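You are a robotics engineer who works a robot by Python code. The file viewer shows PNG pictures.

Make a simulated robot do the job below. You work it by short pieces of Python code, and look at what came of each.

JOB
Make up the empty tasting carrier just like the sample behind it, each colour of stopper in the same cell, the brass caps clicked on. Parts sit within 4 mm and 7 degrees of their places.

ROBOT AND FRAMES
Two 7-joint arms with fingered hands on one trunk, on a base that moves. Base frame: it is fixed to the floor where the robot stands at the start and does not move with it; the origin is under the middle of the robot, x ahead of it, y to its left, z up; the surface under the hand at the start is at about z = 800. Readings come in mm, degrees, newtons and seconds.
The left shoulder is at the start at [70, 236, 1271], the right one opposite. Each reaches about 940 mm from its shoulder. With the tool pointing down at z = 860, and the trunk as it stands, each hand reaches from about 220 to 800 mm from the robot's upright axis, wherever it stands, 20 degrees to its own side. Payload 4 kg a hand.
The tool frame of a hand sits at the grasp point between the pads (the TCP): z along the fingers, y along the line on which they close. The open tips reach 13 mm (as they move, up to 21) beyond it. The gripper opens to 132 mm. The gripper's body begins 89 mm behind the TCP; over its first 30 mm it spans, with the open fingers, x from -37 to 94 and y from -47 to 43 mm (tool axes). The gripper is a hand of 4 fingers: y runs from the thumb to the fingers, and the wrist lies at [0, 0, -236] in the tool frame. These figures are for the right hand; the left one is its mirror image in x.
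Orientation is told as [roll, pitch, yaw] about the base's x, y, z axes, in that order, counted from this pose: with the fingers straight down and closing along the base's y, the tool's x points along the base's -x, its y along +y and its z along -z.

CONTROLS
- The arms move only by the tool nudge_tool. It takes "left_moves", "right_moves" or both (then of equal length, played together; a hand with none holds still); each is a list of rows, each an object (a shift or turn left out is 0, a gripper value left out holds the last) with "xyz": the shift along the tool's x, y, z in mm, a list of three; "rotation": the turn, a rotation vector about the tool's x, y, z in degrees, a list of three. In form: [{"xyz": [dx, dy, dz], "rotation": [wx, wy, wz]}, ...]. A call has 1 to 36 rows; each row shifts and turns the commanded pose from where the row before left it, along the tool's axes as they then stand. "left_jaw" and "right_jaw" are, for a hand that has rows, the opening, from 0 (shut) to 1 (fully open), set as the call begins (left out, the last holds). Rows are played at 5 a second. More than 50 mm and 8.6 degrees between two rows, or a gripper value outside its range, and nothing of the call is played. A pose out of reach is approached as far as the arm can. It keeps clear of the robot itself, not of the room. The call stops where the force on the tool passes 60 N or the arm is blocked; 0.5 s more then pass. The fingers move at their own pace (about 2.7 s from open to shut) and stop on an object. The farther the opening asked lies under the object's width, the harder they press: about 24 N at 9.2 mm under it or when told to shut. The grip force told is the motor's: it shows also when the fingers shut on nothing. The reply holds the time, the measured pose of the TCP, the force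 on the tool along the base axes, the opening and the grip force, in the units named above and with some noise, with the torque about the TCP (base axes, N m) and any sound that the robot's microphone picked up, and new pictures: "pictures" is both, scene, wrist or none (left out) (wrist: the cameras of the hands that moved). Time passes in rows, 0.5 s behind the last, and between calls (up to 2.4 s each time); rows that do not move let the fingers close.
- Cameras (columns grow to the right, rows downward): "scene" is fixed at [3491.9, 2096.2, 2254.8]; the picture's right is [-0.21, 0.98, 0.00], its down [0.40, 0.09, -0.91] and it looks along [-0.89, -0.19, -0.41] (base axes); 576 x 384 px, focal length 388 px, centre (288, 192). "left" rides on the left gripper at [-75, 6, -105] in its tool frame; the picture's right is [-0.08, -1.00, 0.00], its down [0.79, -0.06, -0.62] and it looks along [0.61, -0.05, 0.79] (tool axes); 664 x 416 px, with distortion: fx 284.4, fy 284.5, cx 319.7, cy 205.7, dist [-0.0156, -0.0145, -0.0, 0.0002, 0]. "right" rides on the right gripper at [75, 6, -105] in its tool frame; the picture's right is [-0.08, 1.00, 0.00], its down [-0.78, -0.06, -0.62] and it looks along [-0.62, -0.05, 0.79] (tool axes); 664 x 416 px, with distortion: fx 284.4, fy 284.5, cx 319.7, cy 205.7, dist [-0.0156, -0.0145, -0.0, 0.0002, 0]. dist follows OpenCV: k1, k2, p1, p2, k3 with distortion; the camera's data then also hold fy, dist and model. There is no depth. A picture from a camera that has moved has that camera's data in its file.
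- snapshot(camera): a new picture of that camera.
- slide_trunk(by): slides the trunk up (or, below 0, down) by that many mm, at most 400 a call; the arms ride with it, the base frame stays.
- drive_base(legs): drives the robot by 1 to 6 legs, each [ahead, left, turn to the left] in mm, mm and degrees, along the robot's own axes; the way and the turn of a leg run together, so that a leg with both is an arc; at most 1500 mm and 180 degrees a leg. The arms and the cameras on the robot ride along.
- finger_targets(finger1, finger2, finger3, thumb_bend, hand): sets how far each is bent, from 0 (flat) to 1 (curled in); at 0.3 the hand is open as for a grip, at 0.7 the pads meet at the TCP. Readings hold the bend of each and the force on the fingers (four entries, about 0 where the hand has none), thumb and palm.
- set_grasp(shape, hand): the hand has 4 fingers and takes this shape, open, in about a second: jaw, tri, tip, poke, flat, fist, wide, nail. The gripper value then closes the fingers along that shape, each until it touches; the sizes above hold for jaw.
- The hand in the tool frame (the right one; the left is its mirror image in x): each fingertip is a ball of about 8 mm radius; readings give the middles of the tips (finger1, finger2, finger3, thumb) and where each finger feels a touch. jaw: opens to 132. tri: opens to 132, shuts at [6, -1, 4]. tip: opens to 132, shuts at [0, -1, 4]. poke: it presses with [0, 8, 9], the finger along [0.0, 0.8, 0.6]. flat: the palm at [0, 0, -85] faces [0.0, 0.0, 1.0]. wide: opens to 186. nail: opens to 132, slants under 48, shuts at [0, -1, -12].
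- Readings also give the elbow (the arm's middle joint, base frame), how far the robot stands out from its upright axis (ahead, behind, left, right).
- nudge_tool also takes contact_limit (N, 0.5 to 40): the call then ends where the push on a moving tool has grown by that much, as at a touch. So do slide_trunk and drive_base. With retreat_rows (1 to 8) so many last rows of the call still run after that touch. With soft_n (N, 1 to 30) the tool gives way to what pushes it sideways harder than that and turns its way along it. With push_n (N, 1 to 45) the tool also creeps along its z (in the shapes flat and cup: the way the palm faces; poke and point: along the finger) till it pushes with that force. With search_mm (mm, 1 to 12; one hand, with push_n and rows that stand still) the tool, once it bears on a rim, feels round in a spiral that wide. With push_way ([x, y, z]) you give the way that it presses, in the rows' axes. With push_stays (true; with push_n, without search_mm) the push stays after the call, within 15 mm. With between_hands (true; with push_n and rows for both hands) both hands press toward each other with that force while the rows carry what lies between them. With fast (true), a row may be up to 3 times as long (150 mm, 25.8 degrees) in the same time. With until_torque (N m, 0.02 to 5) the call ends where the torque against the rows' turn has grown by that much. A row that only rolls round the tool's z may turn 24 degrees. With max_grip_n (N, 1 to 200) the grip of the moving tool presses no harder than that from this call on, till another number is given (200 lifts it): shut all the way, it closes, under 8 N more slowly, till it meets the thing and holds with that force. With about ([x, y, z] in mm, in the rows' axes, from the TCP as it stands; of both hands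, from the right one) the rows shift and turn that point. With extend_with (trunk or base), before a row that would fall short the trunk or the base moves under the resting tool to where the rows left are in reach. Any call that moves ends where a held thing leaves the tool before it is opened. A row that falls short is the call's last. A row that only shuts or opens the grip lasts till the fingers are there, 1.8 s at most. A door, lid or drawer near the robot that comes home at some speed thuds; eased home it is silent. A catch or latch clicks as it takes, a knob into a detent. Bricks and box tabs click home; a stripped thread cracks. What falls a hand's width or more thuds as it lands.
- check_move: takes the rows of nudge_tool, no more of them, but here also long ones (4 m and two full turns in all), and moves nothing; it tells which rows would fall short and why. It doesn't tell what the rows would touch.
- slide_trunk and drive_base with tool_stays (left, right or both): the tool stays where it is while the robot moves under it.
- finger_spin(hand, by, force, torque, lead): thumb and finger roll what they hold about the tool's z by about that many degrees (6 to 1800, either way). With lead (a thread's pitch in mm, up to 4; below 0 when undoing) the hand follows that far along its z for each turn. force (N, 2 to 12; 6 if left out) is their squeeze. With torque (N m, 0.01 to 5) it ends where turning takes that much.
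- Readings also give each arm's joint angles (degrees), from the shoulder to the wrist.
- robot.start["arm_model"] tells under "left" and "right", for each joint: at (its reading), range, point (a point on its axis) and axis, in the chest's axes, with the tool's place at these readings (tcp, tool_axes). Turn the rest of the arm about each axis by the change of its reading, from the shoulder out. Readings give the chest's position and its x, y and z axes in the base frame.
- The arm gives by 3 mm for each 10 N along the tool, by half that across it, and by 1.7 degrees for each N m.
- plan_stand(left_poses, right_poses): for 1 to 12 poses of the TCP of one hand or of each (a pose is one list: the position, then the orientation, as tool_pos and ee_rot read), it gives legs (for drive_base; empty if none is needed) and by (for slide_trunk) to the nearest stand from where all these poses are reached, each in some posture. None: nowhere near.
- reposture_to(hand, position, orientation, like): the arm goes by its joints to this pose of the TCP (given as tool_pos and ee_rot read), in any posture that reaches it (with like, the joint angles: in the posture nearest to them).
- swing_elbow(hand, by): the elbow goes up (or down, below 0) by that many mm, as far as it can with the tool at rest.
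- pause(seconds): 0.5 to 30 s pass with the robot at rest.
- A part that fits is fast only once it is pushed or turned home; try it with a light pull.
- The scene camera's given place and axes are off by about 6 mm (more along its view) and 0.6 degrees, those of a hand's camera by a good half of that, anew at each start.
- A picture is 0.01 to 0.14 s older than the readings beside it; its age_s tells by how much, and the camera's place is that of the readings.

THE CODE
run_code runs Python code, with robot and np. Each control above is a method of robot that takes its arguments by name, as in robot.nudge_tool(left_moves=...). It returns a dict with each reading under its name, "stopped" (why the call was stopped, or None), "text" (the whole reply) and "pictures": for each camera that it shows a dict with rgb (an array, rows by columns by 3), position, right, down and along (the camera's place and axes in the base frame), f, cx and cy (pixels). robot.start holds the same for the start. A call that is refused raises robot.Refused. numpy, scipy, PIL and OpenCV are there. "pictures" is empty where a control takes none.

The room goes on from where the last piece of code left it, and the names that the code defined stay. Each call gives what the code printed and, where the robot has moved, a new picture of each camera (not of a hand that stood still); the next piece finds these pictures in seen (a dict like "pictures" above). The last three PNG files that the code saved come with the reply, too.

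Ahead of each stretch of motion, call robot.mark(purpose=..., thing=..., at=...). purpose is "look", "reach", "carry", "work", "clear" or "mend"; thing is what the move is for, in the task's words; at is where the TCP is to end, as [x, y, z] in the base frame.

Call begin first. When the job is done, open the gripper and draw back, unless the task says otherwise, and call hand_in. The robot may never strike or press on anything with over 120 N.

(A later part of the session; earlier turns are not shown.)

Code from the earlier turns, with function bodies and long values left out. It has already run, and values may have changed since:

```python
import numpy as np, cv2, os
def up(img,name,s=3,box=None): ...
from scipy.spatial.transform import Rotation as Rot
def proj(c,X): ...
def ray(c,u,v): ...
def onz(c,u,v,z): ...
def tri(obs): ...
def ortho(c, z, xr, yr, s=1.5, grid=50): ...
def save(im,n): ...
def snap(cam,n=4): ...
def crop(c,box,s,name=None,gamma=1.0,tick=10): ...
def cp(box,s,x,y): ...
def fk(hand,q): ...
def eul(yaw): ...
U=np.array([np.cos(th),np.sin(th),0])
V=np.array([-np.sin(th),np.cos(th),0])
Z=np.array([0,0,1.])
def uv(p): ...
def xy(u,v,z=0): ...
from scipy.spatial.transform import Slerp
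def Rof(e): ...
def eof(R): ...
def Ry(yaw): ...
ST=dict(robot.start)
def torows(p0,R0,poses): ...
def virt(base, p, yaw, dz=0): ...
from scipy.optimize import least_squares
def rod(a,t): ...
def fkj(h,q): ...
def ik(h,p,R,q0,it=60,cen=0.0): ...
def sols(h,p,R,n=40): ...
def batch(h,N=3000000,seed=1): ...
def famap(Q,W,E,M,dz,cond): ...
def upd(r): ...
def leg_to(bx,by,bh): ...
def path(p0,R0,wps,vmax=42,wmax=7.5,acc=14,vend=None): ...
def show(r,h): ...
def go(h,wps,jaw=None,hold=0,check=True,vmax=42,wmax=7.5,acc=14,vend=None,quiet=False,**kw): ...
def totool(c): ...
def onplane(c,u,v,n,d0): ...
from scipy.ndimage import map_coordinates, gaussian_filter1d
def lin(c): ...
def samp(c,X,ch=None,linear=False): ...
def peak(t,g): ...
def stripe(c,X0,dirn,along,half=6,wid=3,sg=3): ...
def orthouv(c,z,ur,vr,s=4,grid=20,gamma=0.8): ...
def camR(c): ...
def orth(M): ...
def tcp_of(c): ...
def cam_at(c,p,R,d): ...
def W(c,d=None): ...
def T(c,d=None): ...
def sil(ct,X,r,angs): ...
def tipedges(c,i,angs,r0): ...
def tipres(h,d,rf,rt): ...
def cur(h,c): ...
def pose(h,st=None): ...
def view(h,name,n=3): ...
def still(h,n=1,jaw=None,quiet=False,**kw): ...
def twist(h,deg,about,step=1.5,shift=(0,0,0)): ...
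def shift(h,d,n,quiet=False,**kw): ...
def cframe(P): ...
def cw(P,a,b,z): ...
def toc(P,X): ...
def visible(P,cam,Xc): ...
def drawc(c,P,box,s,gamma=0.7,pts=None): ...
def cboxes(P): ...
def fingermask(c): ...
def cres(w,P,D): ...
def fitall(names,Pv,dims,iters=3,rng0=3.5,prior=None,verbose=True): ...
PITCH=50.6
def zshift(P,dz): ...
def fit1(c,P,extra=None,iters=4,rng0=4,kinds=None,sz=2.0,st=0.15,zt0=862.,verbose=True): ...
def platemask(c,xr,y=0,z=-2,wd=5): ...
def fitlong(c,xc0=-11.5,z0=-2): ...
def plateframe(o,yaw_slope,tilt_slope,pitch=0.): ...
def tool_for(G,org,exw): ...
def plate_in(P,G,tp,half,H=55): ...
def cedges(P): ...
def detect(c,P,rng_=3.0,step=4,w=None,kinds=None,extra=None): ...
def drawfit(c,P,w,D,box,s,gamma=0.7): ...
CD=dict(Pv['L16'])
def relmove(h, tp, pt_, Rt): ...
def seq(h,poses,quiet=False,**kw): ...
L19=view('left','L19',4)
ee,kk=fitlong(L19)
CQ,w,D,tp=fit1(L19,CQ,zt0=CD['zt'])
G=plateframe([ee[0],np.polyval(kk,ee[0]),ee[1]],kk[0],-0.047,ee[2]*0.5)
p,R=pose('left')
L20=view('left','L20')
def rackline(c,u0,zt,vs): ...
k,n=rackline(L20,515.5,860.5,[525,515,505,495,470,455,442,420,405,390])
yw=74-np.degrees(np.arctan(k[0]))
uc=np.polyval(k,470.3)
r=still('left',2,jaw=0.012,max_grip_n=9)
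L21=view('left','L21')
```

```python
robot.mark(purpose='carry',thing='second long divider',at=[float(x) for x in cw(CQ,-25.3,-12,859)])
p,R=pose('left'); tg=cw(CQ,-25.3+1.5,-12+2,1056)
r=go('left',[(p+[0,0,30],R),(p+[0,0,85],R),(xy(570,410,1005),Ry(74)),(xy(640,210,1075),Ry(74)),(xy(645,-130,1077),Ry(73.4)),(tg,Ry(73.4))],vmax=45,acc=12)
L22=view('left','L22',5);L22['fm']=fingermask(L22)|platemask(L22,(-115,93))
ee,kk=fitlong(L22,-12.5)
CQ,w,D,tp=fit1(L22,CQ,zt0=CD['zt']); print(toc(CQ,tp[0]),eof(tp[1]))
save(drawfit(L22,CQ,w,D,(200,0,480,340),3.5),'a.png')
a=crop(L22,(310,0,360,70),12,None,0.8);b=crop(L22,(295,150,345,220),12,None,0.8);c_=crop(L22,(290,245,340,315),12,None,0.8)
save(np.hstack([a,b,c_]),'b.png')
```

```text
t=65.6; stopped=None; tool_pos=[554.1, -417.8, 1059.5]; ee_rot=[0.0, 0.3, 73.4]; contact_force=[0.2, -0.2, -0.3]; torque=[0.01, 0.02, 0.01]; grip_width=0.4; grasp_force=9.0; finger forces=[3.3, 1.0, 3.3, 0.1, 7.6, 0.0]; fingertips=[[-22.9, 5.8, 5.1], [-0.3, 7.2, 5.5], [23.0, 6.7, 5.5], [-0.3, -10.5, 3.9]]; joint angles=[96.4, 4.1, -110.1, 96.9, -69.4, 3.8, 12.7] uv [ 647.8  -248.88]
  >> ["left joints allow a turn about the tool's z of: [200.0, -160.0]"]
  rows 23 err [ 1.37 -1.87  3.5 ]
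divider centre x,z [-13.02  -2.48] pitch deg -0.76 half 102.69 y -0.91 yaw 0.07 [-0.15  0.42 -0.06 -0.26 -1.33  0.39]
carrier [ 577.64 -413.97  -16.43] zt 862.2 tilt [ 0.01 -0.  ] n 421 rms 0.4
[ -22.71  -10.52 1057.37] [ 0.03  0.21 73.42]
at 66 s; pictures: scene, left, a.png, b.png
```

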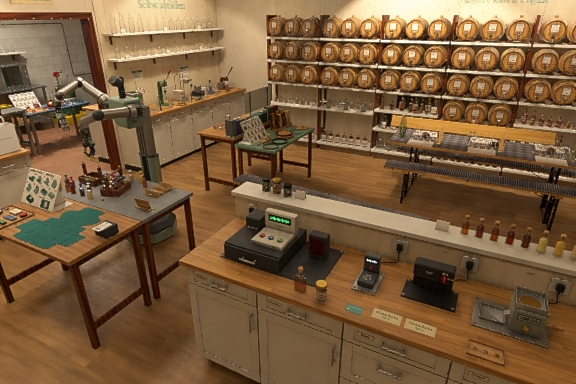

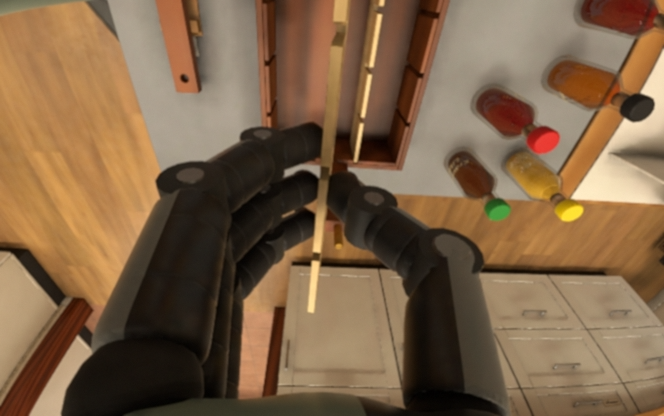

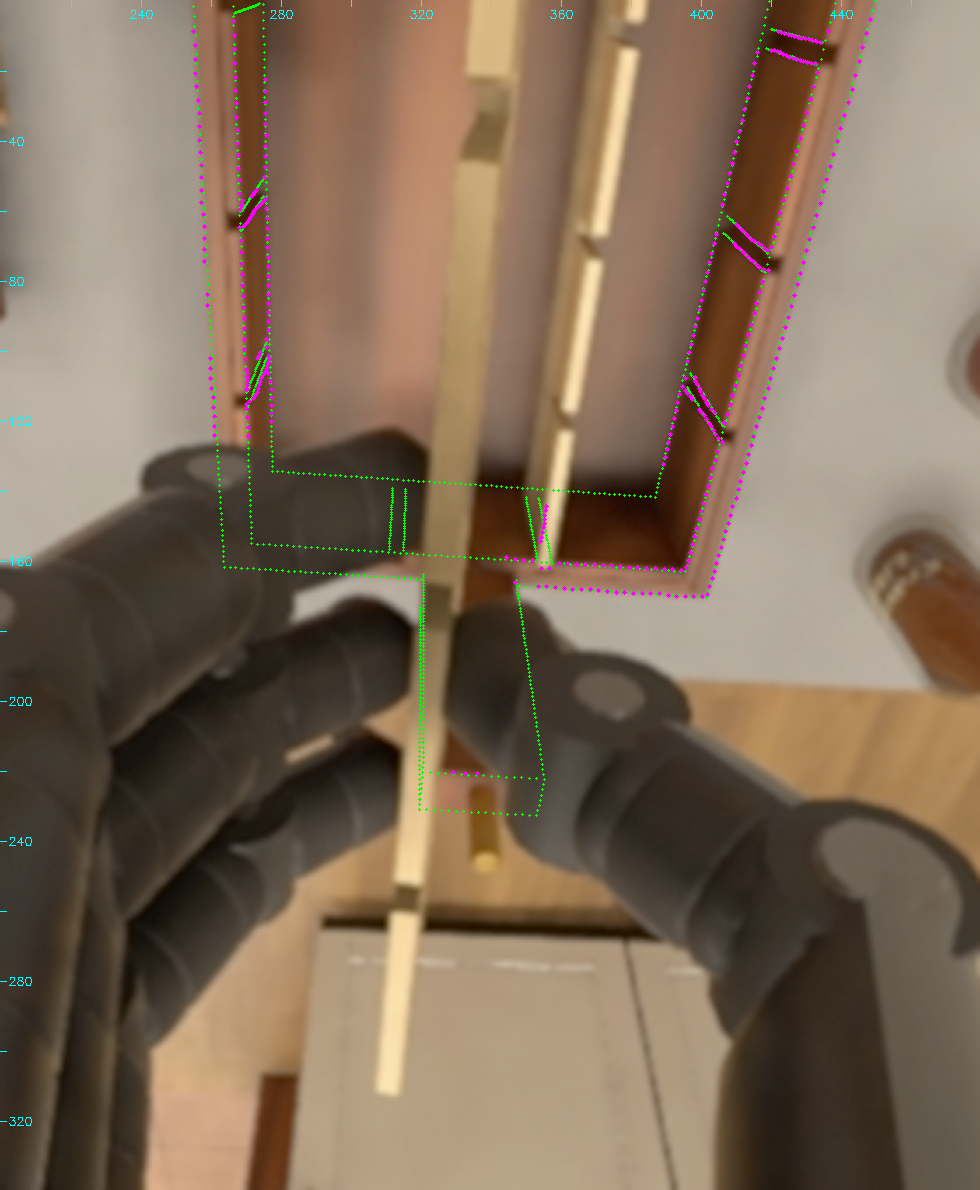

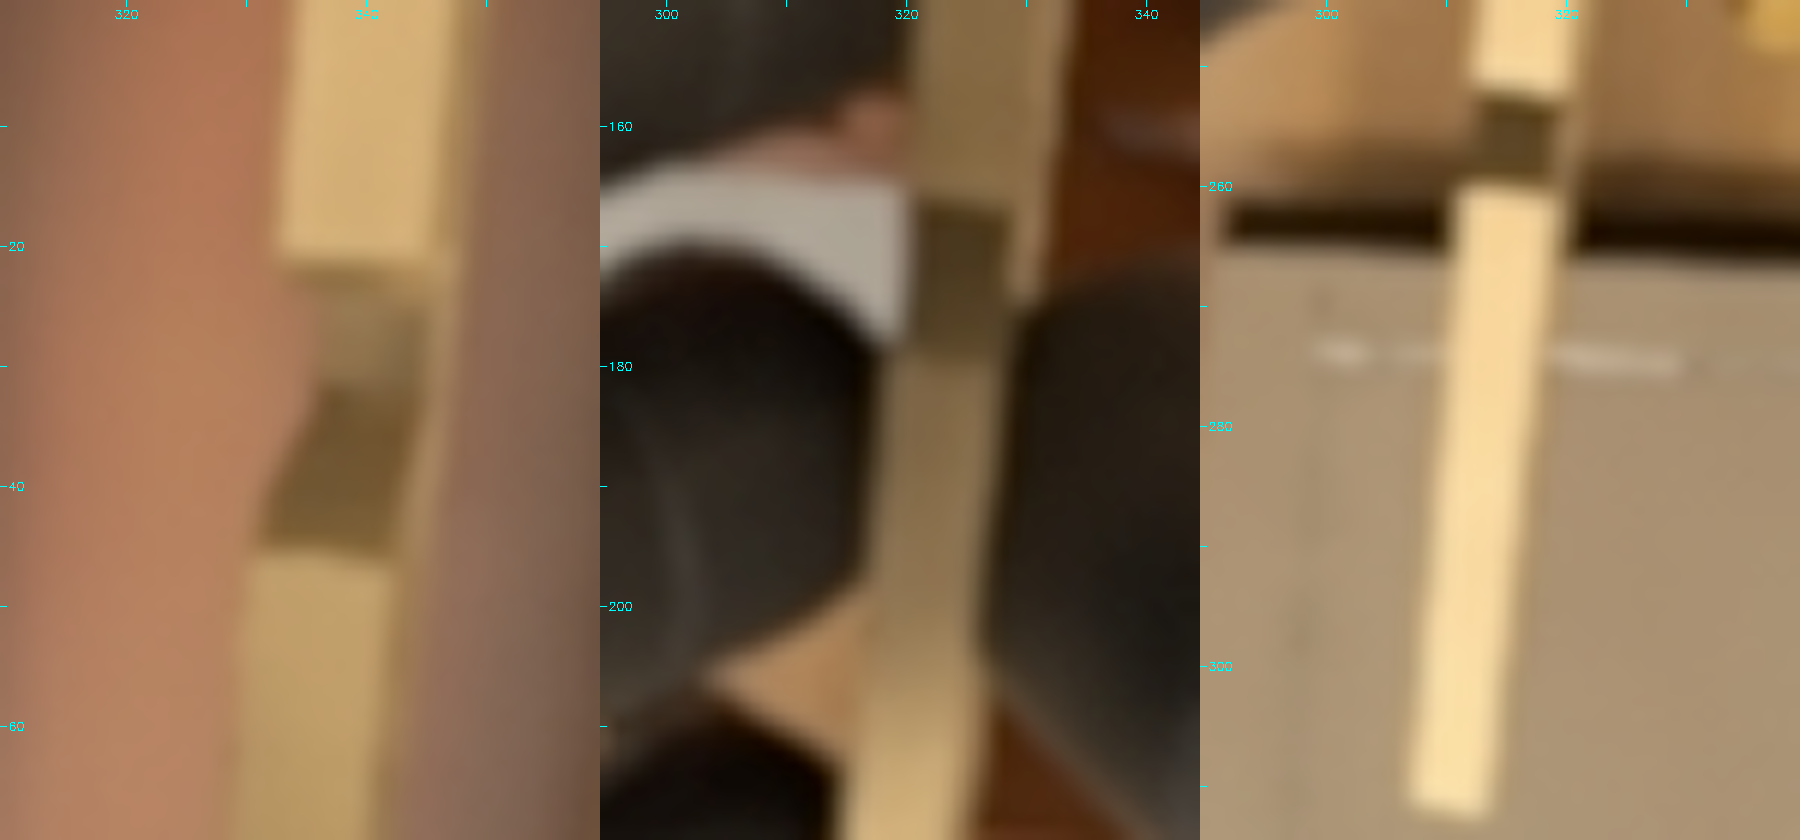

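```python
def rowedges(c,row,u0,u1,nrow=5,slope=-0.07):
    t=np.arange(u0,u1,0.1); rr=row+np.arange(nrow)-(nrow-1)/2; img=c['rgb'].astype(float)
    pr=np.stack([map_coordinates(img[...,k],[np.broadcast_to(rr[:,None],(nrow,len(t))),t[None]+slope*(rr[:,None]-row)],order=3).mean(0) for k in range(3)],1)
    g=gaussian_filter1d(pr,4,order=1,axis=0)*10; m=np.linalg.norm(g,axis=1)
    from scipy.signal import find_peaks
    pk,_=find_peaks(m,height=4,prominence=1.5)
    return [(round(float(t[i]),1),int(round(m[i]*np.sign(g[i].sum())))) for i in pk]
ct=T(L22)
for row in [5,15,55,75,95,115,145,155,235,245,270,285,300]:
    uc_=340-0.095*row; E=rowedges(L22,row,uc_-14,uc_+14,slope=-0.095)
    print(row,[(u,s,'top',onplane(ct,u,row,[0,0,1],-2.5)[:2].round(2).tolist(),'bot',onplane(ct,u,row,[0,0,1],52.5)[:2].round(2).tolist()) for u,s in E])
```

```text
5 [(333.9, 38, 'top', [-70.98, 0.95], 'bot', [-68.54, -1.34]), (347.0, -34, 'top', [-71.27, -2.89], 'bot', [-69.0, -7.26])]
15 [(333.1, 35, 'top', [-68.46, 0.94], 'bot', [-64.66, -1.37]), (345.9, -31, 'top', [-68.75, -2.88], 'bot', [-65.11, -7.26]), (348.7, -18, 'top', [-68.81, -3.72], 'bot', [-65.21, -8.54])]
55 [(329.5, 11, 'top', [-57.51, 0.99], 'bot', [-47.78, -1.29]), (341.5, -26, 'top', [-57.8, -2.86], 'bot', [-48.22, -7.23])]
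75 [(327.5, 5, 'top', [-51.42, 1.08], 'bot', [-38.38, -1.14]), (339.5, -18, 'top', [-51.72, -2.92], 'bot', [-38.84, -7.31])]
95 [(325.0, -8, 'top', [-44.82, 1.36], 'bot', [-28.21, -0.71]), (336.0, -4, 'top', [-45.11, -2.46], 'bot', [-28.65, -6.6]), (339.7, -17, 'top', [-45.2, -3.75], 'bot', [-28.8, -8.59])]
115 [(324.6, 10, 'top', [-37.72, 0.9], 'bot', [-17.26, -1.42]), (337.6, -15, 'top', [-38.07, -3.81], 'bot', [-17.81, -8.69])]
145 [(321.2, 46, 'top', [-25.76, 1.22], 'bot', [1.18, -0.93]), (334.2, -44, 'top', [-26.14, -3.82], 'bot', [0.6, -8.7])]
155 [(320.6, 36, 'top', [-21.41, 1.12], 'bot', [7.89, -1.08]), (330.2, 9, 'top', [-21.7, -2.69], 'bot', [7.45, -6.96]), (333.1, -50, 'top', [-21.78, -3.84], 'bot', [7.31, -8.73])]
235 [(313.6, 70, 'top', [22.86, 1.25], 'bot', [76.15, -0.89]), (322.2, -44, 'top', [22.53, -2.99], 'bot', [75.66, -7.42])]
245 [(312.8, 62, 'top', [29.94, 1.23], 'bot', [87.08, -0.91]), (321.0, -53, 'top', [29.62, -2.94], 'bot', [86.58, -7.34])]
270 [(301.0, 4, 'top', [50.17, 6.59], 'bot', [118.28, 7.35]), (310.8, 49, 'top', [49.75, 1.18], 'bot', [117.63, -0.99]), (318.3, -53, 'top', [49.43, -2.96], 'bot', [117.14, -7.37])]
285 [(300.0, 5, 'top', [63.8, 6.73], 'bot', [139.28, 7.57]), (309.3, 53, 'top', [63.37, 1.32], 'bot', [138.63, -0.77]), (316.3, -58, 'top', [63.05, -2.75], 'bot', [138.14, -7.04])]
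300 [(308.1, 54, 'top', [78.54, 1.3], 'bot', [162.02, -0.81]), (314.7, -53, 'top', [78.22, -2.76], 'bot', [161.53, -7.07])]
at 66 s; pictures: none, as the robot has not moved
```

```python
G=plateframe([-12.9,-0.88,-2.4],0.0016,-0.104,-0.006)
o,ea,eb=cframe(CQ)
pt_,Rt=relmove('left',tp,*tool_for(G,cw(CQ,-PITCH/2,0,CQ['zt']+8+55),-eb))
r=go('left',[(pt_+[0,0,70],Rt),(pt_,Rt)],vmax=35,acc=9,hold=1)
L23=view('left','L23',4);L23['fm']=fingermask(L23)|platemask(L23,(-115,93),wd=8)
ee,kk=fitlong(L23,-12.5)
CQ,w,D,tp=fit1(L23,CQ,zt0=CD['zt'])
print(plate_in(CQ,G,tp,102.4))
ct=T(L23)
def plate_rows(c,rows,zt=-2.5,H=55,u0=340,sl=-0.095):
    ct=T(c)
    for row in rows:
        uc_=u0+sl*row; E=rowedges(c,row,uc_-14,uc_+14,slope=sl)
        print(row,[(u,s,'top',onplane(ct,u,row,[0,0,1],zt)[:2].round(1).tolist()[0],round(float(onplane(ct,u,row,[0,0,1],zt)[1]),2),'bot',round(float(onplane(ct,u,row,[0,0,1],zt+H)[1]),2)) for u,s in E])
plate_rows(L23,[10,75,115,150,245,300])
```

```text
t=67.6; stopped=None; tool_pos=[549.2, -419.0, 924.0]; ee_rot=[5.9, -0.5, 73.7]; contact_force=[-0.4, 0.4, -0.1]; torque=[-0.01, -0.01, 0.01]; grip_width=0.2; grasp_force=8.8; finger forces=[3.2, 1.0, 3.2, 0.0, 7.3, 0.0]; fingertips=[[-22.9, 5.8, 5.1], [-0.3, 7.2, 5.5], [23.0, 6.7, 5.5], [-0.3, -10.5, 3.9]]; joint angles=[82.7, -1.3, -119.7, 78.8, -59.7, 4.1, 2.2] uv [ 643.42 -251.39]
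  >> ["left joints allow a turn about the tool's z of: [190.0, -180.0]"]
  rows 8 err [ 0.53 -0.1   1.16]
divider centre x,z [-12.95  -2.24] pitch deg -0.84 half 102.65 y -0.97 yaw -0.02 [-0.19  0.58 -0.25 -0.21 -1.47  0.3 ]
carrier [ 579.   -413.18  -16.48] zt 863.49 tilt [ 0.13 -0.04] n 369 rms 0.29
[[ -25.58  101.49  926.38]
 [ -25.36 -103.31  925.74]
 [ -25.57  101.66  871.38]
 [ -25.35 -103.14  870.74]]
10 [(333.2, 67, 'top', -69.7, 1.03, 'bot', -1.22), (346.8, -46, 'top', -70.0, -2.99, 'bot', -7.42)]
75 [(327.7, 47, 'top', -51.4, 1.01, 'bot', -1.24), (339.5, -37, 'top', -51.7, -2.92, 'bot', -7.31)]
115 [(325.0, 9, 'top', -37.7, 0.76, 'bot', -1.64), (334.7, -17, 'top', -38.0, -2.76, 'bot', -7.07), (337.0, 25, 'top', -38.1, -3.59, 'bot', -8.35)]
150 [(321.2, 39, 'top', -23.6, 1.06, 'bot', -1.18), (330.7, -10, 'top', -23.9, -2.67, 'bot', -6.93), (332.9, 32, 'top', -24.0, -3.54, 'bot', -8.26)]
245 [(308.8, -7, 'top', 30.1, 3.26, 'bot', 2.22), (313.0, 59, 'top', 29.9, 1.13, 'bot', -1.07), (321.5, -63, 'top', 29.6, -3.19, 'bot', -7.73), (330.0, -6, 'top', 29.3, -7.51, 'bot', -14.39)]
300 [(301.3, 13, 'top', 78.9, 5.48, 'bot', 5.63), (308.3, 48, 'top', 78.5, 1.17, 'bot', -1.0), (315.0, -52, 'top', 78.2, -2.94, 'bot', -7.35), (317.6, 9, 'top', 78.1, -4.54, 'bot', -9.81), (324.8, -27, 'top', 77.7, -8.96, 'bot', -16.63)]
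at 68 s; pictures: scene, left
```

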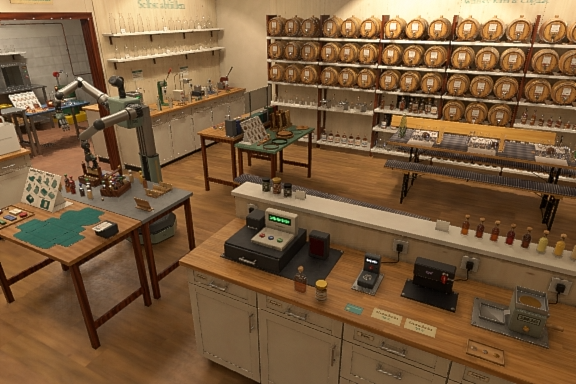

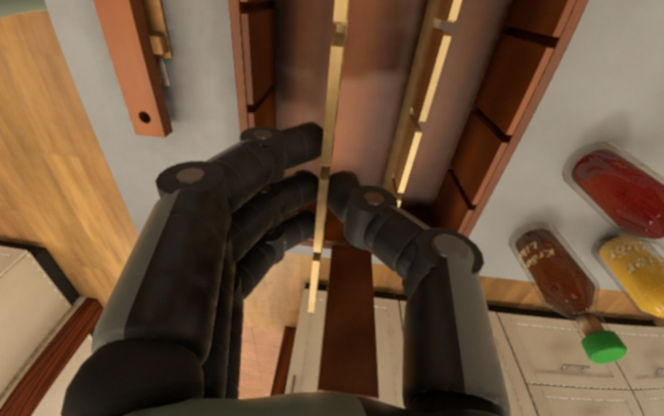

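```python
G=plateframe([-12.9,-0.93,-2.3],0.0008,-0.101,-0.006)
o,ea,eb=cframe(CQ)
pt_,Rt=relmove('left',tp,*tool_for(G,cw(CQ,-PITCH/2,0,CQ['zt']+55),-eb))
r=seq('left',[(pt_-[0,0,d],Rt) for d in [-5,-3,-2,-1,0,1,2,3,5,8,12,17,22,27,32,37,42,47,51,54,55.5,57,58.5,60,61.5]],contact_limit=3)
L24=view('left','L24',4);L24['fm']=fingermask(L24)|platemask(L24,(-115,93),wd=8)
ee,kk=fitlong(L24,-12.5)
CQ,w,D,tp=fit1(L24,CQ,zt0=CD['zt'])
G2=plateframe([ee[0],np.polyval(kk,ee[0]),ee[1]],kk[0],-0.101,ee[2]*0.5)
print(plate_in(CQ,G2,tp,102.4))
```

```text
t=71.2; stopped=stopped in row 15 (left hand): the force on the tool changed by as much as was asked; the commanded pose now lies on the row's line, as far along as the tool got; tool_pos=[550.3, -418.0, 892.3]; ee_rot=[5.9, -0.5, 73.7]; contact_force=[-0.1, 0.2, -0.3]; torque=[-0.03, -0.01, -0.02]; grip_width=0.1; grasp_force=8.7; finger forces=[3.4, 0.7, 3.3, 0.1, 7.4, 0.0]; fingertips=[[-22.9, 5.8, 5.1], [-0.3, 7.2, 5.5], [23.0, 6.7, 5.5], [0.0, -10.9, 3.7]]; joint angles=[79.2, -2.5, -121.6, 74.3, -57.6, 3.3, -0.2] uv [ 644.2  -250.12]
  >> ["left joints allow a turn about the tool's z of: [190.0, -190.0]", "stopped in row 15 (left hand): the force on the tool changed by as much as was asked; the commanded pose now lies on the row's line, as far along as the tool got"]
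Traceback (most recent call last):
  File "code47", line 7, in <module>
    ee,kk=fitlong(L24,-12.5)
          ~~~~~~~^^^^^^^^^^^
  File "code36", line 41, in fitlong
    pts=np.array(pts);k=np.polyfit(pts[:,0],pts[:,1],1)
                                   ~~~^^^^^
IndexError: too many indices for array: array is 1-dimensional, but 2 were indexed
at 71 s; pictures: scene, left
```

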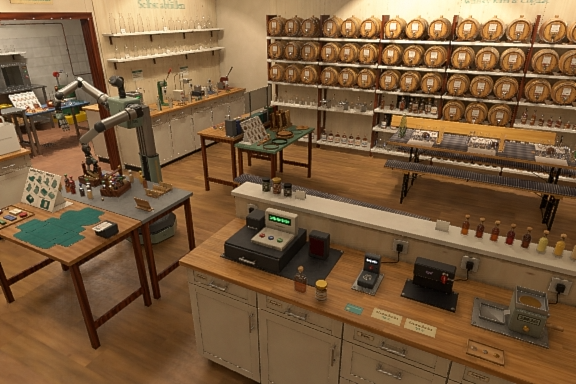

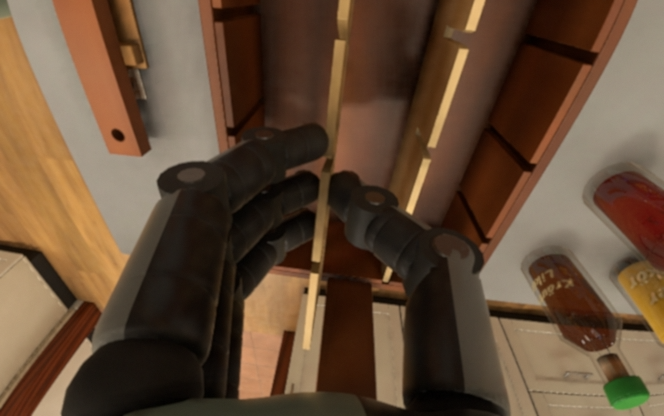

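```python
CQ,w,D,tp=fit1(L24,CQ,zt0=CD['zt']); print(toc(CQ,tp[0]),eof(tp[1]))
save(drawfit(L24,CQ,w,D,(200,0,480,380),3.5),'a.png')
crop(L24,(270,230,390,360),9,'b.png',0.7)
plate_rows(L24,[10,30,75,115,150,245,255,290,310,330],u0=346,sl=-0.115)
t=np.arange(0,360,0.25); line=346-0.115*t
pr=map_coordinates(L24['rgb'][...,1].astype(float),[t,line-0.5],order=1); g=gaussian_filter1d(pr,4,order=1)
from scipy.signal import find_peaks
print([(t[i],round(g[i],1)) for i in find_peaks(abs(g),height=1.2)[0]])
```

```text
carrier [ 578.03 -413.24  -16.39] zt 863.74 tilt [ 0.26 -0.08] n 323 rms 0.28
[-25.77 -12.4  892.29] [ 5.96 -0.66 73.72]
10 [(337.4, 59, 'top', -69.8, -0.21, 'bot', -3.13), (348.7, -44, 'top', -70.1, -3.55, 'bot', -8.29), (352.9, -11, 'top', -70.2, -4.79, 'bot', -10.2)]
30 [(337.8, 25, 'top', -64.7, -0.9, 'bot', -4.2), (347.2, -12, 'top', -64.9, -3.78, 'bot', -8.64)]
75 [(330.8, 42, 'top', -51.5, -0.02, 'bot', -2.84), (341.2, -30, 'top', -51.8, -3.49, 'bot', -8.19), (345.2, -14, 'top', -51.9, -4.82, 'bot', -10.24)]
115 [(321.5, 4, 'top', -37.6, 2.02, 'bot', 0.31), (327.1, 18, 'top', -37.8, -0.01, 'bot', -2.82), (336.4, -15, 'top', -38.0, -3.38, 'bot', -8.02), (340.2, 21, 'top', -38.1, -4.75, 'bot', -10.14)]
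150 [(326.6, 19, 'top', -23.8, -1.06, 'bot', -4.45), (336.0, 21, 'top', -24.1, -4.75, 'bot', -10.14)]
245 [(312.5, 73, 'top', 30.0, 1.38, 'bot', -0.68), (321.3, -30, 'top', 29.6, -3.09, 'bot', -7.58), (325.1, -46, 'top', 29.5, -5.02, 'bot', -10.55)]
255 [(311.5, 76, 'top', 37.5, 1.47, 'bot', -0.54), (320.2, -38, 'top', 37.1, -3.09, 'bot', -7.58), (323.9, -46, 'top', 37.0, -5.03, 'bot', -10.57)]
290 [(299.5, -9, 'top', 68.7, 6.88, 'bot', 7.8), (304.1, -49, 'top', 68.5, 4.16, 'bot', 3.6), (307.8, 99, 'top', 68.3, 1.96, 'bot', 0.22), (316.4, -74, 'top', 67.9, -3.13, 'bot', -7.63), (319.6, -33, 'top', 67.7, -5.02, 'bot', -10.55), (324.7, 11, 'top', 67.5, -8.04, 'bot', -15.2), (326.2, -4, 'top', 67.4, -8.92, 'bot', -16.57)]
310 [(299.4, 15, 'top', 90.1, 6.33, 'bot', 6.95), (306.1, 43, 'top', 89.7, 2.04, 'bot', 0.34), (313.8, -65, 'top', 89.3, -2.88, 'bot', -7.24), (316.2, 29, 'top', 89.2, -4.41, 'bot', -9.61), (323.6, -58, 'top', 88.8, -9.14, 'bot', -16.9)]
330 [(295.4, 39, 'top', 115.4, 8.39, 'bot', 10.13), (304.1, 42, 'top', 114.9, 2.35, 'bot', 0.81), (311.2, -55, 'top', 114.5, -2.58, 'bot', -6.79), (313.5, 15, 'top', 114.4, -4.18, 'bot', -9.26), (321.3, -56, 'top', 114.0, -9.59, 'bot', -17.6)]
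[(np.float64(19.75), np.float64(-2.0)), (np.float64(40.0), np.float64(4.8)), (np.float64(158.25), np.float64(-2.7)), (np.float64(172.0), np.float64(2.1)), (np.float64(261.5), np.float64(-8.1)), (np.float64(273.0), np.float64(9.9)), (np.float64(348.75), np.float64(-3.7))]
at 71 s; pictures: a.png, b.png
```

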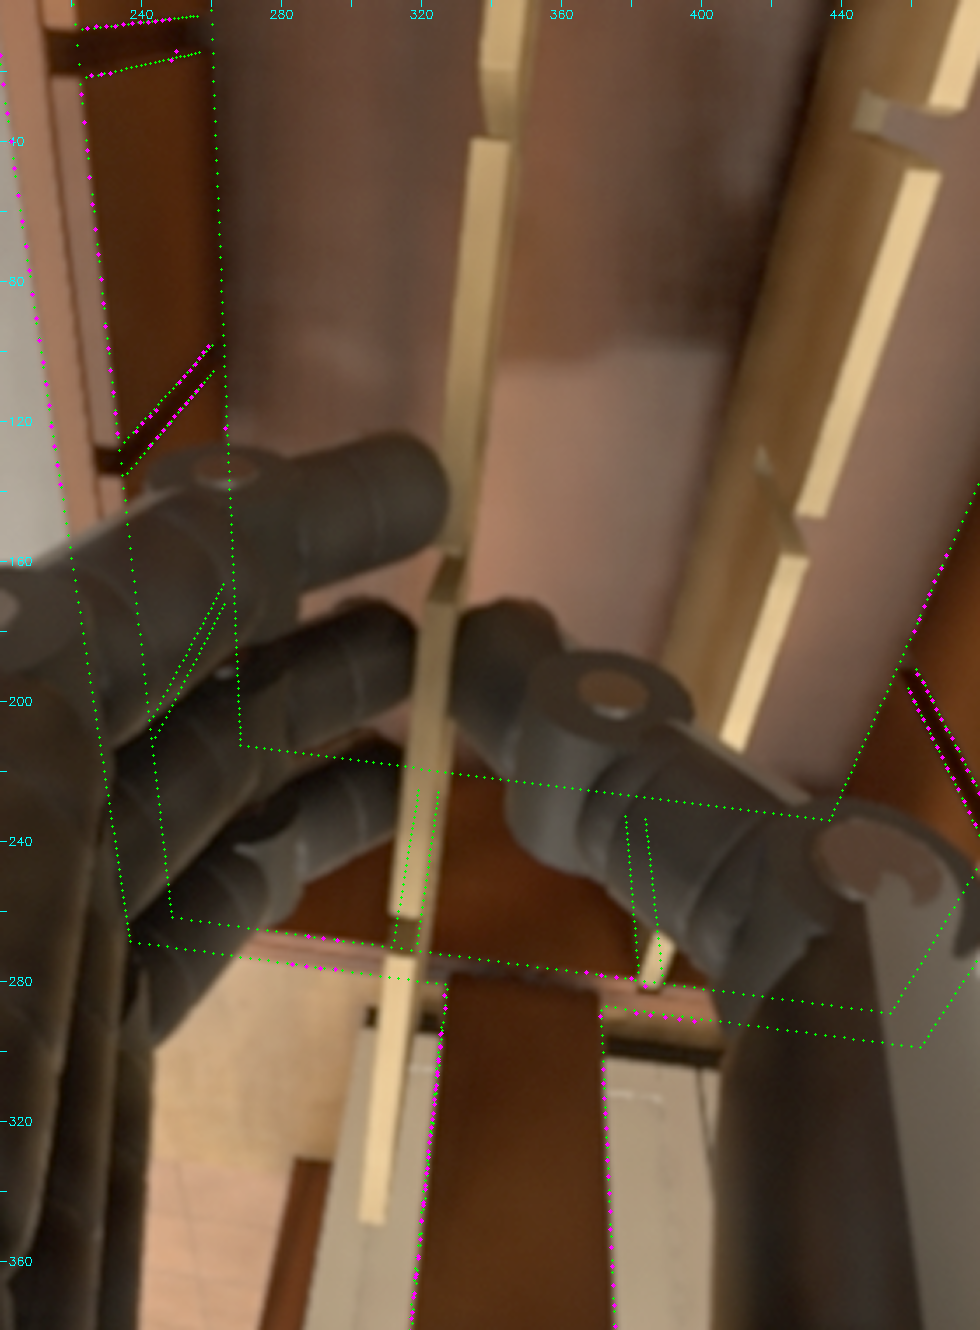

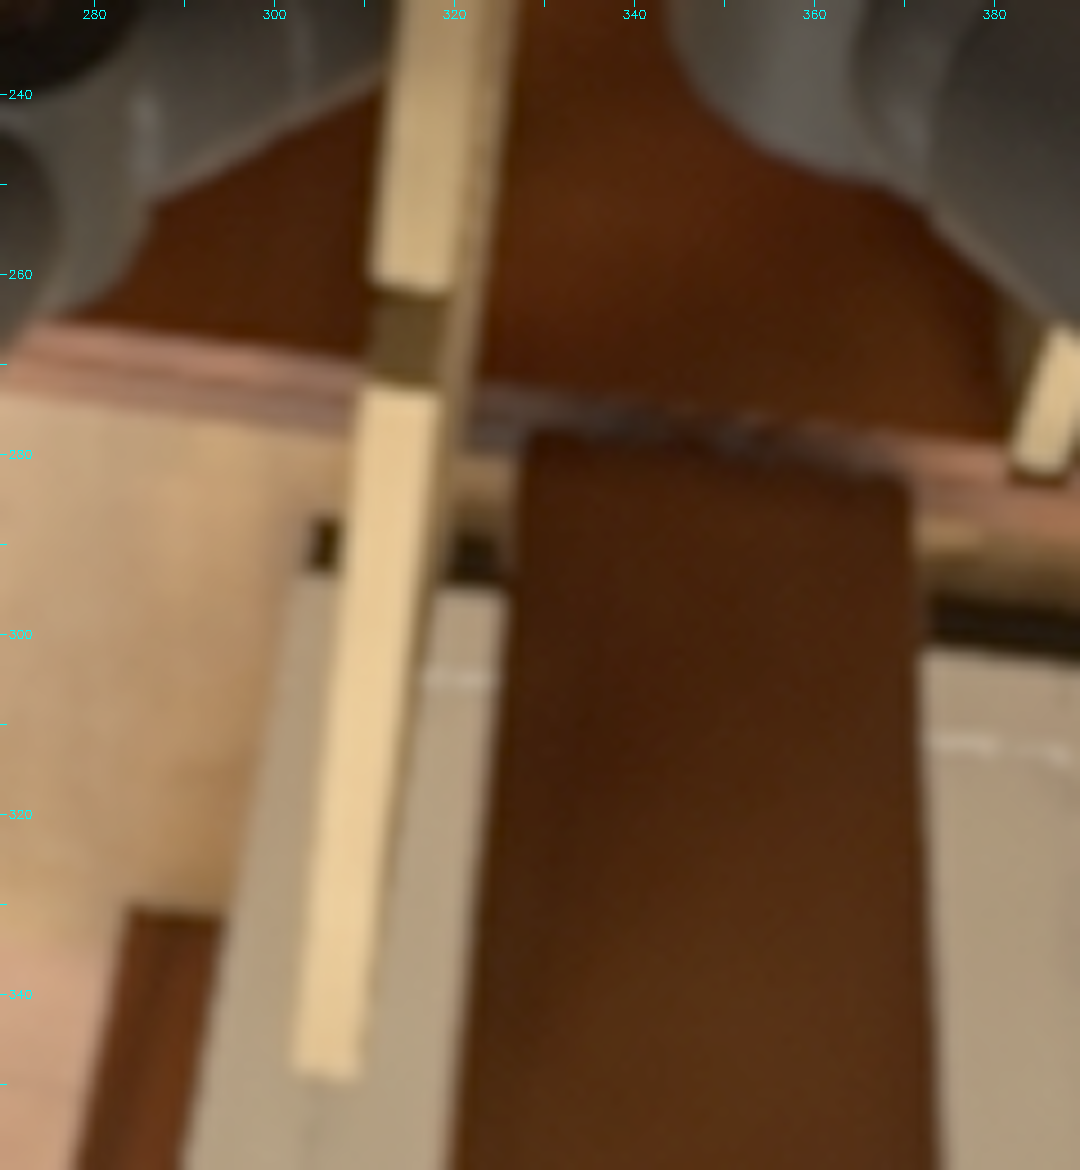

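```python
def platepts(c,G,half=102.4,H=55,t=4.0):
    pts=np.array([[s*half,y,h] for h in(0,H) for y in(-t/2,t/2) for s in(-1,1)]); return pts@G[1].T+G[0]
def Gof(x):
    R=Rot.from_rotvec(x[3:6],degrees=True).as_matrix(); return np.array(x[:3]),R
def linepix(ct,G,y,h,row,half=102.4):
    s=np.linspace(-70,half+60,60); q=proj(ct,np.c_[s,np.full(60,y),np.full(60,h)]@G[1].T+G[0]); return np.interp(row,q[:,1],q[:,0])
def fitplate(c,x0,rows_s,edges,t=4.0,H=55,prior=None):
    ct=T(c)
    def res(x):
        G=Gof(x);o=[]
        for s,row in rows_s: o.append((proj(ct,G[1]@[s,0,0]+G[0])[1]-row)/0.4)
        for side,h,row,u in edges: o.append((linepix(ct,G,side*t/2,h*H,row)-u)/0.25)
        if prior: o+=[(x[i]-v)/s for i,v,s in prior]
        return np.array(o)
    f=least_squares(res,x0,loss='soft_l1'); print('plate',f.x,'res',f.fun.round(1)); return Gof(f.x)
G3=fitplate(L24,[-13,-1,0,6,14,0],[(-47.45,40),(-3.15,158.25),(3.15,172),(47.45,261.5),(53.75,273),(102.4,348.75)],
  [(1,0,10,337.4),(-1,0,10,348.7),(-1,1,10,352.9),(1,0,75,330.8),(-1,0,75,341.2),(-1,1,75,345.2),(1,0,115,327.1),(-1,0,115,336.4),(-1,1,115,340.2),(-1,1,150,336.0),(1,0,245,312.5),(-1,0,245,321.3),(-1,1,245,325.1),(1,0,255,311.5),(-1,0,255,320.2),(-1,1,255,323.9),(1,0,290,307.8),(1,0,330,304.1)])
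print(plate_in(CQ,G3,tp,102.4)); print('tips',toc(CQ,L24['tips']@tp[1].T+tp[0])); print('tips in plate',(L24['tips']-G3[0])@G3[1]); print(ST.get('left_touch'))
```

```text
plate [-14.43  -1.67   2.01   7.31  18.51   0.65] res [-0.1 -1.5  0.5  0.9  0.  -0.4  0.7 -0.2 -1.6 -0.4 -0.4  0.8 -2.5  0.2  1.4  1.3  1.1  0.  -1.2  0.9 -0.3 -1.2  1.  -1. ]
[[ -24.68   99.52  858.88]
 [ -24.01  -95.41  921.67]
 [ -23.28   82.67  806.55]
 [ -22.61 -112.27  869.34]]
tips [[-32.12  10.54 888.08]
 [-33.51 -12.06 887.57]
 [-32.97 -35.36 887.25]
 [-15.32 -12.32 887.47]]
tips in plate [[-8.77  7.72 -0.71]
 [12.58  9.37  6.67]
 [34.65  9.1  14.13]
 [12.86 -8.8   7.3 ]]
[[-22.6, 0.2, 6.5], [0.0, 0.6, 3.8], [23.4, -0.2, 4.1], [-0.3, -4.3, 3.7]]
at 71 s; pictures: none, as the robot has not moved
```

```python
robot.mark(purpose='mend',thing='second long divider',at=[float(x) for x in cw(CQ,-25.3,-12,918)])
o,ea,eb=cframe(CQ)
Rw0=tp[1]@G3[1]; piv=np.array([91,0,55.]); pw0=tp[0]+tp[1]@(G3[0]+G3[1]@piv)
Rw1=np.array([-eb,np.cross(-Z,-eb),-Z]).T
sl=Slerp([0,1],Rot.from_matrix([Rw0,Rw1])); pw1=cw(CQ,-25.3,toc(CQ,pw0)[1],CQ['zt']+8)
def from_plate(G,Rw,pw,piv):
    R=Rw@G[1].T; return pw-R@(G[0]+G[1]@piv),R
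ps=[]
for f_ in [0.04,0.15,0.32,0.52,0.72,0.88,1.0]:
    ps.append(from_plate(G3,sl(f_).as_matrix(),pw0+(pw1-pw0)*min(1,f_*2.5),piv))
for f_ in [0.4,0.85,1.0]:
    ps.append(from_plate(G3,Rw1,pw1+(cw(CQ,-25.3,-91,CQ['zt']+6)-pw1)*f_,piv))
ps=[relmove('left',tp,*q) for q in ps]; print(toc(CQ,ps[-1][0]),eof(ps[-1][1]))
print(robot.check_move(left_moves=torows(*pose('left'),ps))['text'])
r=seq('left',ps,contact_limit=4)
L25=view('left','L25',6);L25['fm']=fingermask(L25)|platemask(L25,(-115,135),wd=8)
CQ,w,D,tp=fit1(L25,CQ,zt0=CD['zt'])
print(plate_in(CQ,G3,tp,102.4))
save(drawfit(L25,CQ,w,D,(180,0,500,380),3.5),'a.png')
plate_rows(L25,[10,30,75,115,150,245,255,290,310,330],u0=346,sl=-0.115)
```

```text
[-26.84 -14.73 922.63] [  7.47 -18.23  73.04]
every row is in reach
left fingertips at the last pose, as now bent (base frame): [[550.0, -393.0, 926.0], [543.0, -414.0, 919.0], [537.0, -435.0, 912.0], [560.0, -419.0, 918.0]]
t=74.5; stopped=None; tool_pos=[550.7, -416.8, 922.7]; ee_rot=[7.1, -18.0, 72.9]; contact_force=[-0.6, 0.6, -0.9]; torque=[-0.03, -0.04, -0.01]; grip_width=0.0; grasp_force=9.0; finger forces=[3.2, 0.7, 3.1, 0.0, 7.2, 0.1]; fingertips=[[-22.9, 5.8, 5.1], [-0.3, 7.2, 5.5], [23.0, 6.7, 5.5], [0.0, -10.9, 3.7]]; joint angles=[78.1, -19.7, -123.8, 51.6, -78.3, 14.0, -5.9] uv [ 644.25 -248.86]
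  >> ["left joints allow a turn about the tool's z of: [170.0, -180.0]"]
carrier [ 579.31 -412.98  -16.41] zt 863.77 tilt [0.13 0.  ] n 335 rms 0.42
[[ -24.32  104.62  924.61]
 [ -25.62 -100.17  925.23]
 [ -23.94  104.45  869.62]
 [ -25.24 -100.34  870.23]]
10 [(337.3, 80, 'top', -69.8, -0.18, 'bot', -3.09), (348.6, -50, 'top', -70.1, -3.52, 'bot', -8.24), (351.1, 5, 'top', -70.1, -4.26, 'bot', -9.38), (353.4, -23, 'top', -70.2, -4.94, 'bot', -10.43)]
30 [(337.8, 27, 'top', -64.7, -0.9, 'bot', -4.2), (347.8, 8, 'top', -64.9, -3.96, 'bot', -8.92), (351.0, -18, 'top', -65.0, -4.94, 'bot', -10.43)]
75 [(330.5, 67, 'top', -51.5, 0.08, 'bot', -2.68), (341.1, -50, 'top', -51.8, -3.45, 'bot', -8.14), (343.5, 6, 'top', -51.8, -4.25, 'bot', -9.37), (345.6, -18, 'top', -51.9, -4.95, 'bot', -10.45)]
115 [(326.3, 59, 'top', -37.8, 0.28, 'bot', -2.37), (336.4, -31, 'top', -38.0, -3.38, 'bot', -8.02), (340.7, -16, 'top', -38.2, -4.93, 'bot', -10.42)]
150 [(326.7, 32, 'top', -23.8, -1.1, 'bot', -4.51), (332.4, -14, 'top', -24.0, -3.34, 'bot', -7.96), (334.8, 6, 'top', -24.0, -4.28, 'bot', -9.41)]
245 [(312.6, 39, 'top', 29.9, 1.33, 'bot', -0.76), (321.5, -7, 'top', 29.6, -3.19, 'bot', -7.73), (325.3, -36, 'top', 29.5, -5.12, 'bot', -10.71)]
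255 [(311.7, 35, 'top', 37.5, 1.37, 'bot', -0.7), (321.1, 10, 'top', 37.1, -3.56, 'bot', -8.31), (324.2, -51, 'top', 37.0, -5.19, 'bot', -10.81)]
290 [(301.9, -6, 'top', 68.6, 5.46, 'bot', 5.61), (308.2, 42, 'top', 68.3, 1.73, 'bot', -0.14), (316.3, -54, 'top', 67.9, -3.07, 'bot', -7.54), (320.3, -6, 'top', 67.7, -5.43, 'bot', -11.19), (325.5, -6, 'top', 67.5, -8.51, 'bot', -15.93)]
310 [(306.2, 20, 'top', 89.7, 1.98, 'bot', 0.24), (313.8, -52, 'top', 89.3, -2.88, 'bot', -7.24), (316.2, 45, 'top', 89.2, -4.41, 'bot', -9.61)]
330 [(298.1, -5, 'top', 115.3, 6.51, 'bot', 7.24), (304.1, 32, 'top', 114.9, 2.35, 'bot', 0.81), (311.3, -53, 'top', 114.5, -2.65, 'bot', -6.9), (313.5, 11, 'top', 114.4, -4.18, 'bot', -9.26), (315.5, -6, 'top', 114.3, -5.57, 'bot', -11.4)]
at 75 s; pictures: scene, left, a.png
```

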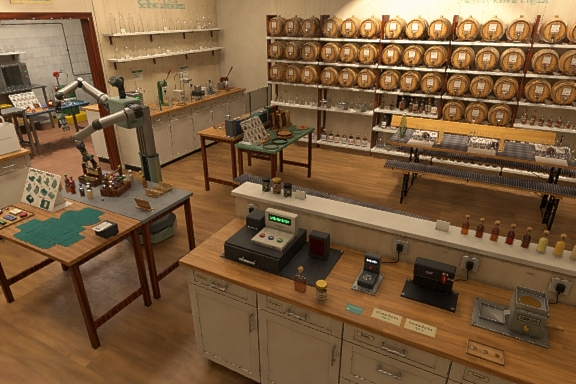

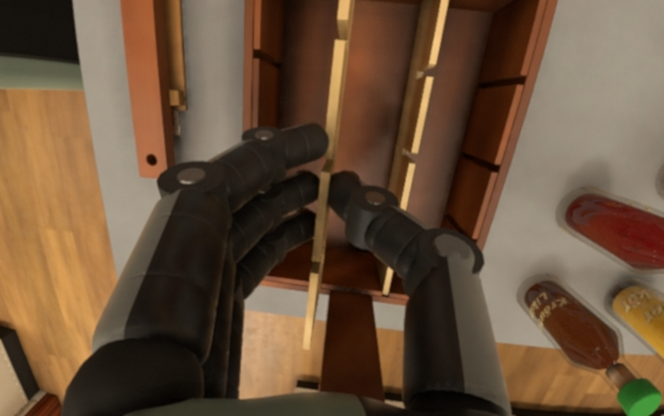

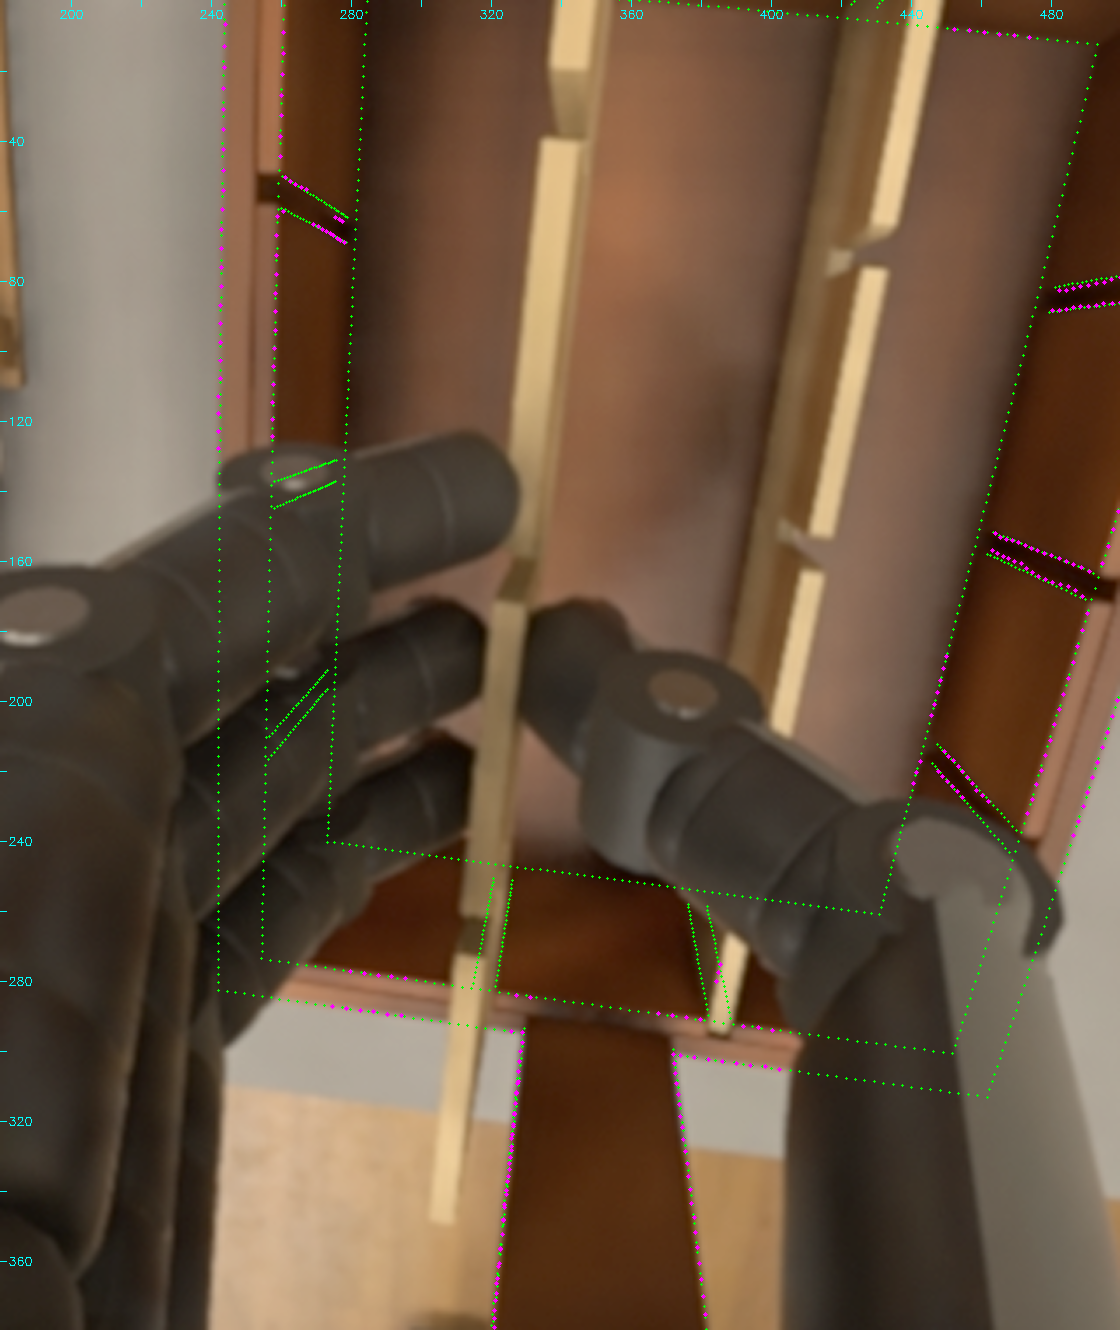

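```python
def edgefind(c,q,nn,rng_=1.5,along=2,sg=3):
    t=np.arange(-rng_-2,rng_+2.01,0.2); d=np.array([nn[1],-nn[0]]); img=c['rgb'].astype(float)
    Gd=q+t[:,None,None]*nn+np.arange(-along,along+.1)[None,:,None]*d
    pr=np.stack([map_coordinates(img[...,k],[Gd[...,1],Gd[...,0]],order=3,mode='nearest',prefilter=False).mean(1) for k in range(3)],1)
    g=np.linalg.norm(gaussian_filter1d(pr,sg,order=1,axis=0),axis=1)*5
    k=peak(t[10:-10],g[10:-10])
    return (k if abs(k)<rng_-0.15 else None),g[10:-10].max()
def xof(G): return np.r_[G[0],Rot.from_matrix(G[1]).as_rotvec(degrees=True)]
def autoplate(c,G,half=102.4,H=55,t=4.0,long=True,iters=3,prior=None,rng_=1.6,skip=(118,228)):
    ct=T(c);x=xof(G)
    for it in range(iters):
        G=Gof(x);M=[]
        camy=((ct['position']-G[0])@G[1])[1]
        lines=[(1,0),(-1,0)]
        if camy<-t/2-1.6: lines.append((-1,1))
        if camy>t/2+1.6: lines.append((1,1))
        for side,h in lines:
            for s in np.arange(-half+3,half-2,4.):
                if long and h==0 and min(abs(s-k*PITCH) for k in(-1,0,1))<7: continue
                if not long and h==1 and min(abs(s-k*PITCH/2) for k in(-1,1))<7: continue
                X=np.array([s,side*t/2,h*H]);q=proj(ct,G[1]@X+G[0])
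                if q[1]<4 or skip[0]<q[1]<skip[1] or q[1]>380: continue
                d=proj(ct,G[1]@(X+[1,0,0])+G[0])-q;d/=np.linalg.norm(d);nn=np.array([-d[1],d[0]])
                k,st=edgefind(c,q,nn,rng_)
                if k is not None and st>8: M.append((X,q+k*nn,nn,0.3,(side,h)))
        cross=[half]+([k*PITCH+e*3.15 for k in(-1,0,1) for e in(-1,1)] if long else [])
        for s in cross:
            X=np.array([s,0,0]);q=proj(ct,G[1]@X+G[0])
            if q[1]<4: continue
            d=proj(ct,G[1]@(X+[0,1,0])+G[0])-q;d/=np.linalg.norm(d);nn=np.array([-d[1],d[0]])
            k,st=edgefind(c,q,nn,2.5,1)
            if k is not None and st>6: M.append((X,q+k*nn,nn,0.2,s))
        XX=np.array([m[0] for m in M]);QQ=np.array([m[1] for m in M]);NN=np.array([m[2] for m in M]);SS=np.array([m[3] for m in M])
        def res(x):
            G=Gof(x);o=((proj(ct,XX@G[1].T+G[0])-QQ)*NN).sum(1)/SS
            return np.r_[o,[(x[i]-v)/s for i,v,s in (prior or [])]]
        f=least_squares(res,x,loss='soft_l1');x=f.x
    from collections import defaultdict
    dd=defaultdict(list)
    for m,e in zip(M,f.fun): dd[m[4]].append(e*m[3])
    print('plate',x,'camy',round(camy,2),{(k if isinstance(k,tuple) else round(k)):(len(v),round(float(np.mean(v)),2),round(float(np.std(v)),2)) for k,v in dd.items()})
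    return Gof(x)
G4=autoplate(L25,G3); print(plate_in(CQ,G4,tp,102.4))
print('earlier, before the miss:'); 
Ga=autoplate(L23,G); CQa,_,_,tpa=fit1(L23,CQ,zt0=CD['zt']); print(plate_in(CQa,Ga,tpa,102.4))
```

```text
plate [-14.67  -1.64   2.07   7.52  18.71   0.56] camy -7.73 {(1, 0): (20, 0.07, 0.13), (-1, 0): (18, -0.13, 0.22), (-1, 1): (24, -0.0, 0.18), 102: (1, 0.17, 0.0), -54: (1, -0.88, 0.0), -47: (1, 0.24, 0.0), -3: (1, 1.59, 0.0), 3: (1, -0.02, 0.0), 47: (1, -0.43, 0.0), 54: (1, -0.09, 0.0)}
[[ -24.46  104.87  924.29]
 [ -25.54  -99.93  925.61]
 [ -23.88  104.51  869.3 ]
 [ -24.95 -100.28  870.61]]
earlier, before the miss:
plate [-13.12  -0.98  -2.39   3.49   0.92   0.07] camy -0.05 {(1, 0): (18, -0.05, 0.14), (-1, 0): (16, 0.14, 0.39), 102: (1, 0.02, 0.0), -54: (1, -0.22, 0.0), -47: (1, 1.41, 0.0), -3: (1, -0.07, 0.0), 3: (1, 0.01, 0.0), 47: (1, 0.05, 0.0), 54: (1, -0.08, 0.0)}
carrier [ 579.   -413.18  -16.48] zt 863.49 tilt [ 0.13 -0.04] n 369 rms 0.29
[[ -25.59  101.7   925.35]
 [ -25.16 -103.09  926.74]
 [ -27.92  101.32  870.4 ]
 [ -27.49 -103.47  871.79]]
at 75 s; pictures: none, as the robot has not moved
```

```python
def place_plate(G,tp,CQ,a,b,zb,exw,H=55):
    # hand pose that puts the plate's bottom centre at (a,b,zb), upright
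    return relmove('left',tp,*tool_for(G,cw(CQ,a,b,zb+H),exw))
def look_plate(name,G,half=102.4,long=True,n=6,prior=None,xr=(-115,135)):
    global CQ
    c=view('left',name,n);c['fm']=fingermask(c)|platemask(c,xr,wd=8)
    CQ,w,D,tp=fit1(c,CQ,zt0=CD['zt']); G2=autoplate(c,G,half,long=long,prior=prior)
    X=plate_in(CQ,G2,tp,half);X[:,2]-=CQ['zt'];print(X)
    return c,G2,tp
o,ea,eb=cframe(CQ)
q=place_plate(G4,tp,CQ,-25.3,0,CQ['zt']+2.5,-eb)
r=seq('left',[(q[0]+[0,0,1.5],q[1]),q,q],contact_limit=2)
L26,G4,tp=look_plate('L26',G4)
```

```text
t=75.5; stopped=None; tool_pos=[548.7, -419.2, 918.2]; ee_rot=[7.9, -18.3, 73.1]; contact_force=[-0.3, 0.9, -1.1]; torque=[0.0, 0.0, -0.02]; grip_width=0.0; grasp_force=9.4; finger forces=[3.2, 0.8, 3.2, 0.1, 7.3, 0.0]; fingertips=[[-22.9, 5.8, 5.1], [-0.3, 7.2, 5.5], [23.0, 6.7, 5.5], [0.0, -10.9, 3.7]]; joint angles=[77.0, -21.2, -124.8, 48.1, -78.5, 15.7, -7.3] uv [ 642.99 -251.72]
  >> ["left joints allow a turn about the tool's z of: [170.0, -180.0]"]
carrier [ 578.13 -413.44  -16.4 ] zt 863.03 tilt [ 0.23 -0.11] n 329 rms 0.35
plate [-14.68  -1.64   2.08   7.5   18.74   0.56] camy -7.7 {(1, 0): (20, 0.06, 0.14), (-1, 0): (18, -0.14, 0.26), (-1, 1): (24, -0.01, 0.21), 102: (1, 0.17, 0.0), -54: (1, -0.9, 0.0), -47: (1, 0.28, 0.0), -3: (1, 1.37, 0.0), 3: (1, -0.03, 0.0), 47: (1, -0.46, 0.0), 54: (1, -0.08, 0.0)}
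[[ -25.96  102.6    56.84]
 [ -25.29 -102.2    57.61]
 [ -26.15  102.4     1.85]
 [ -25.48 -102.4     2.61]]
at 75 s; pictures: scene, left
```

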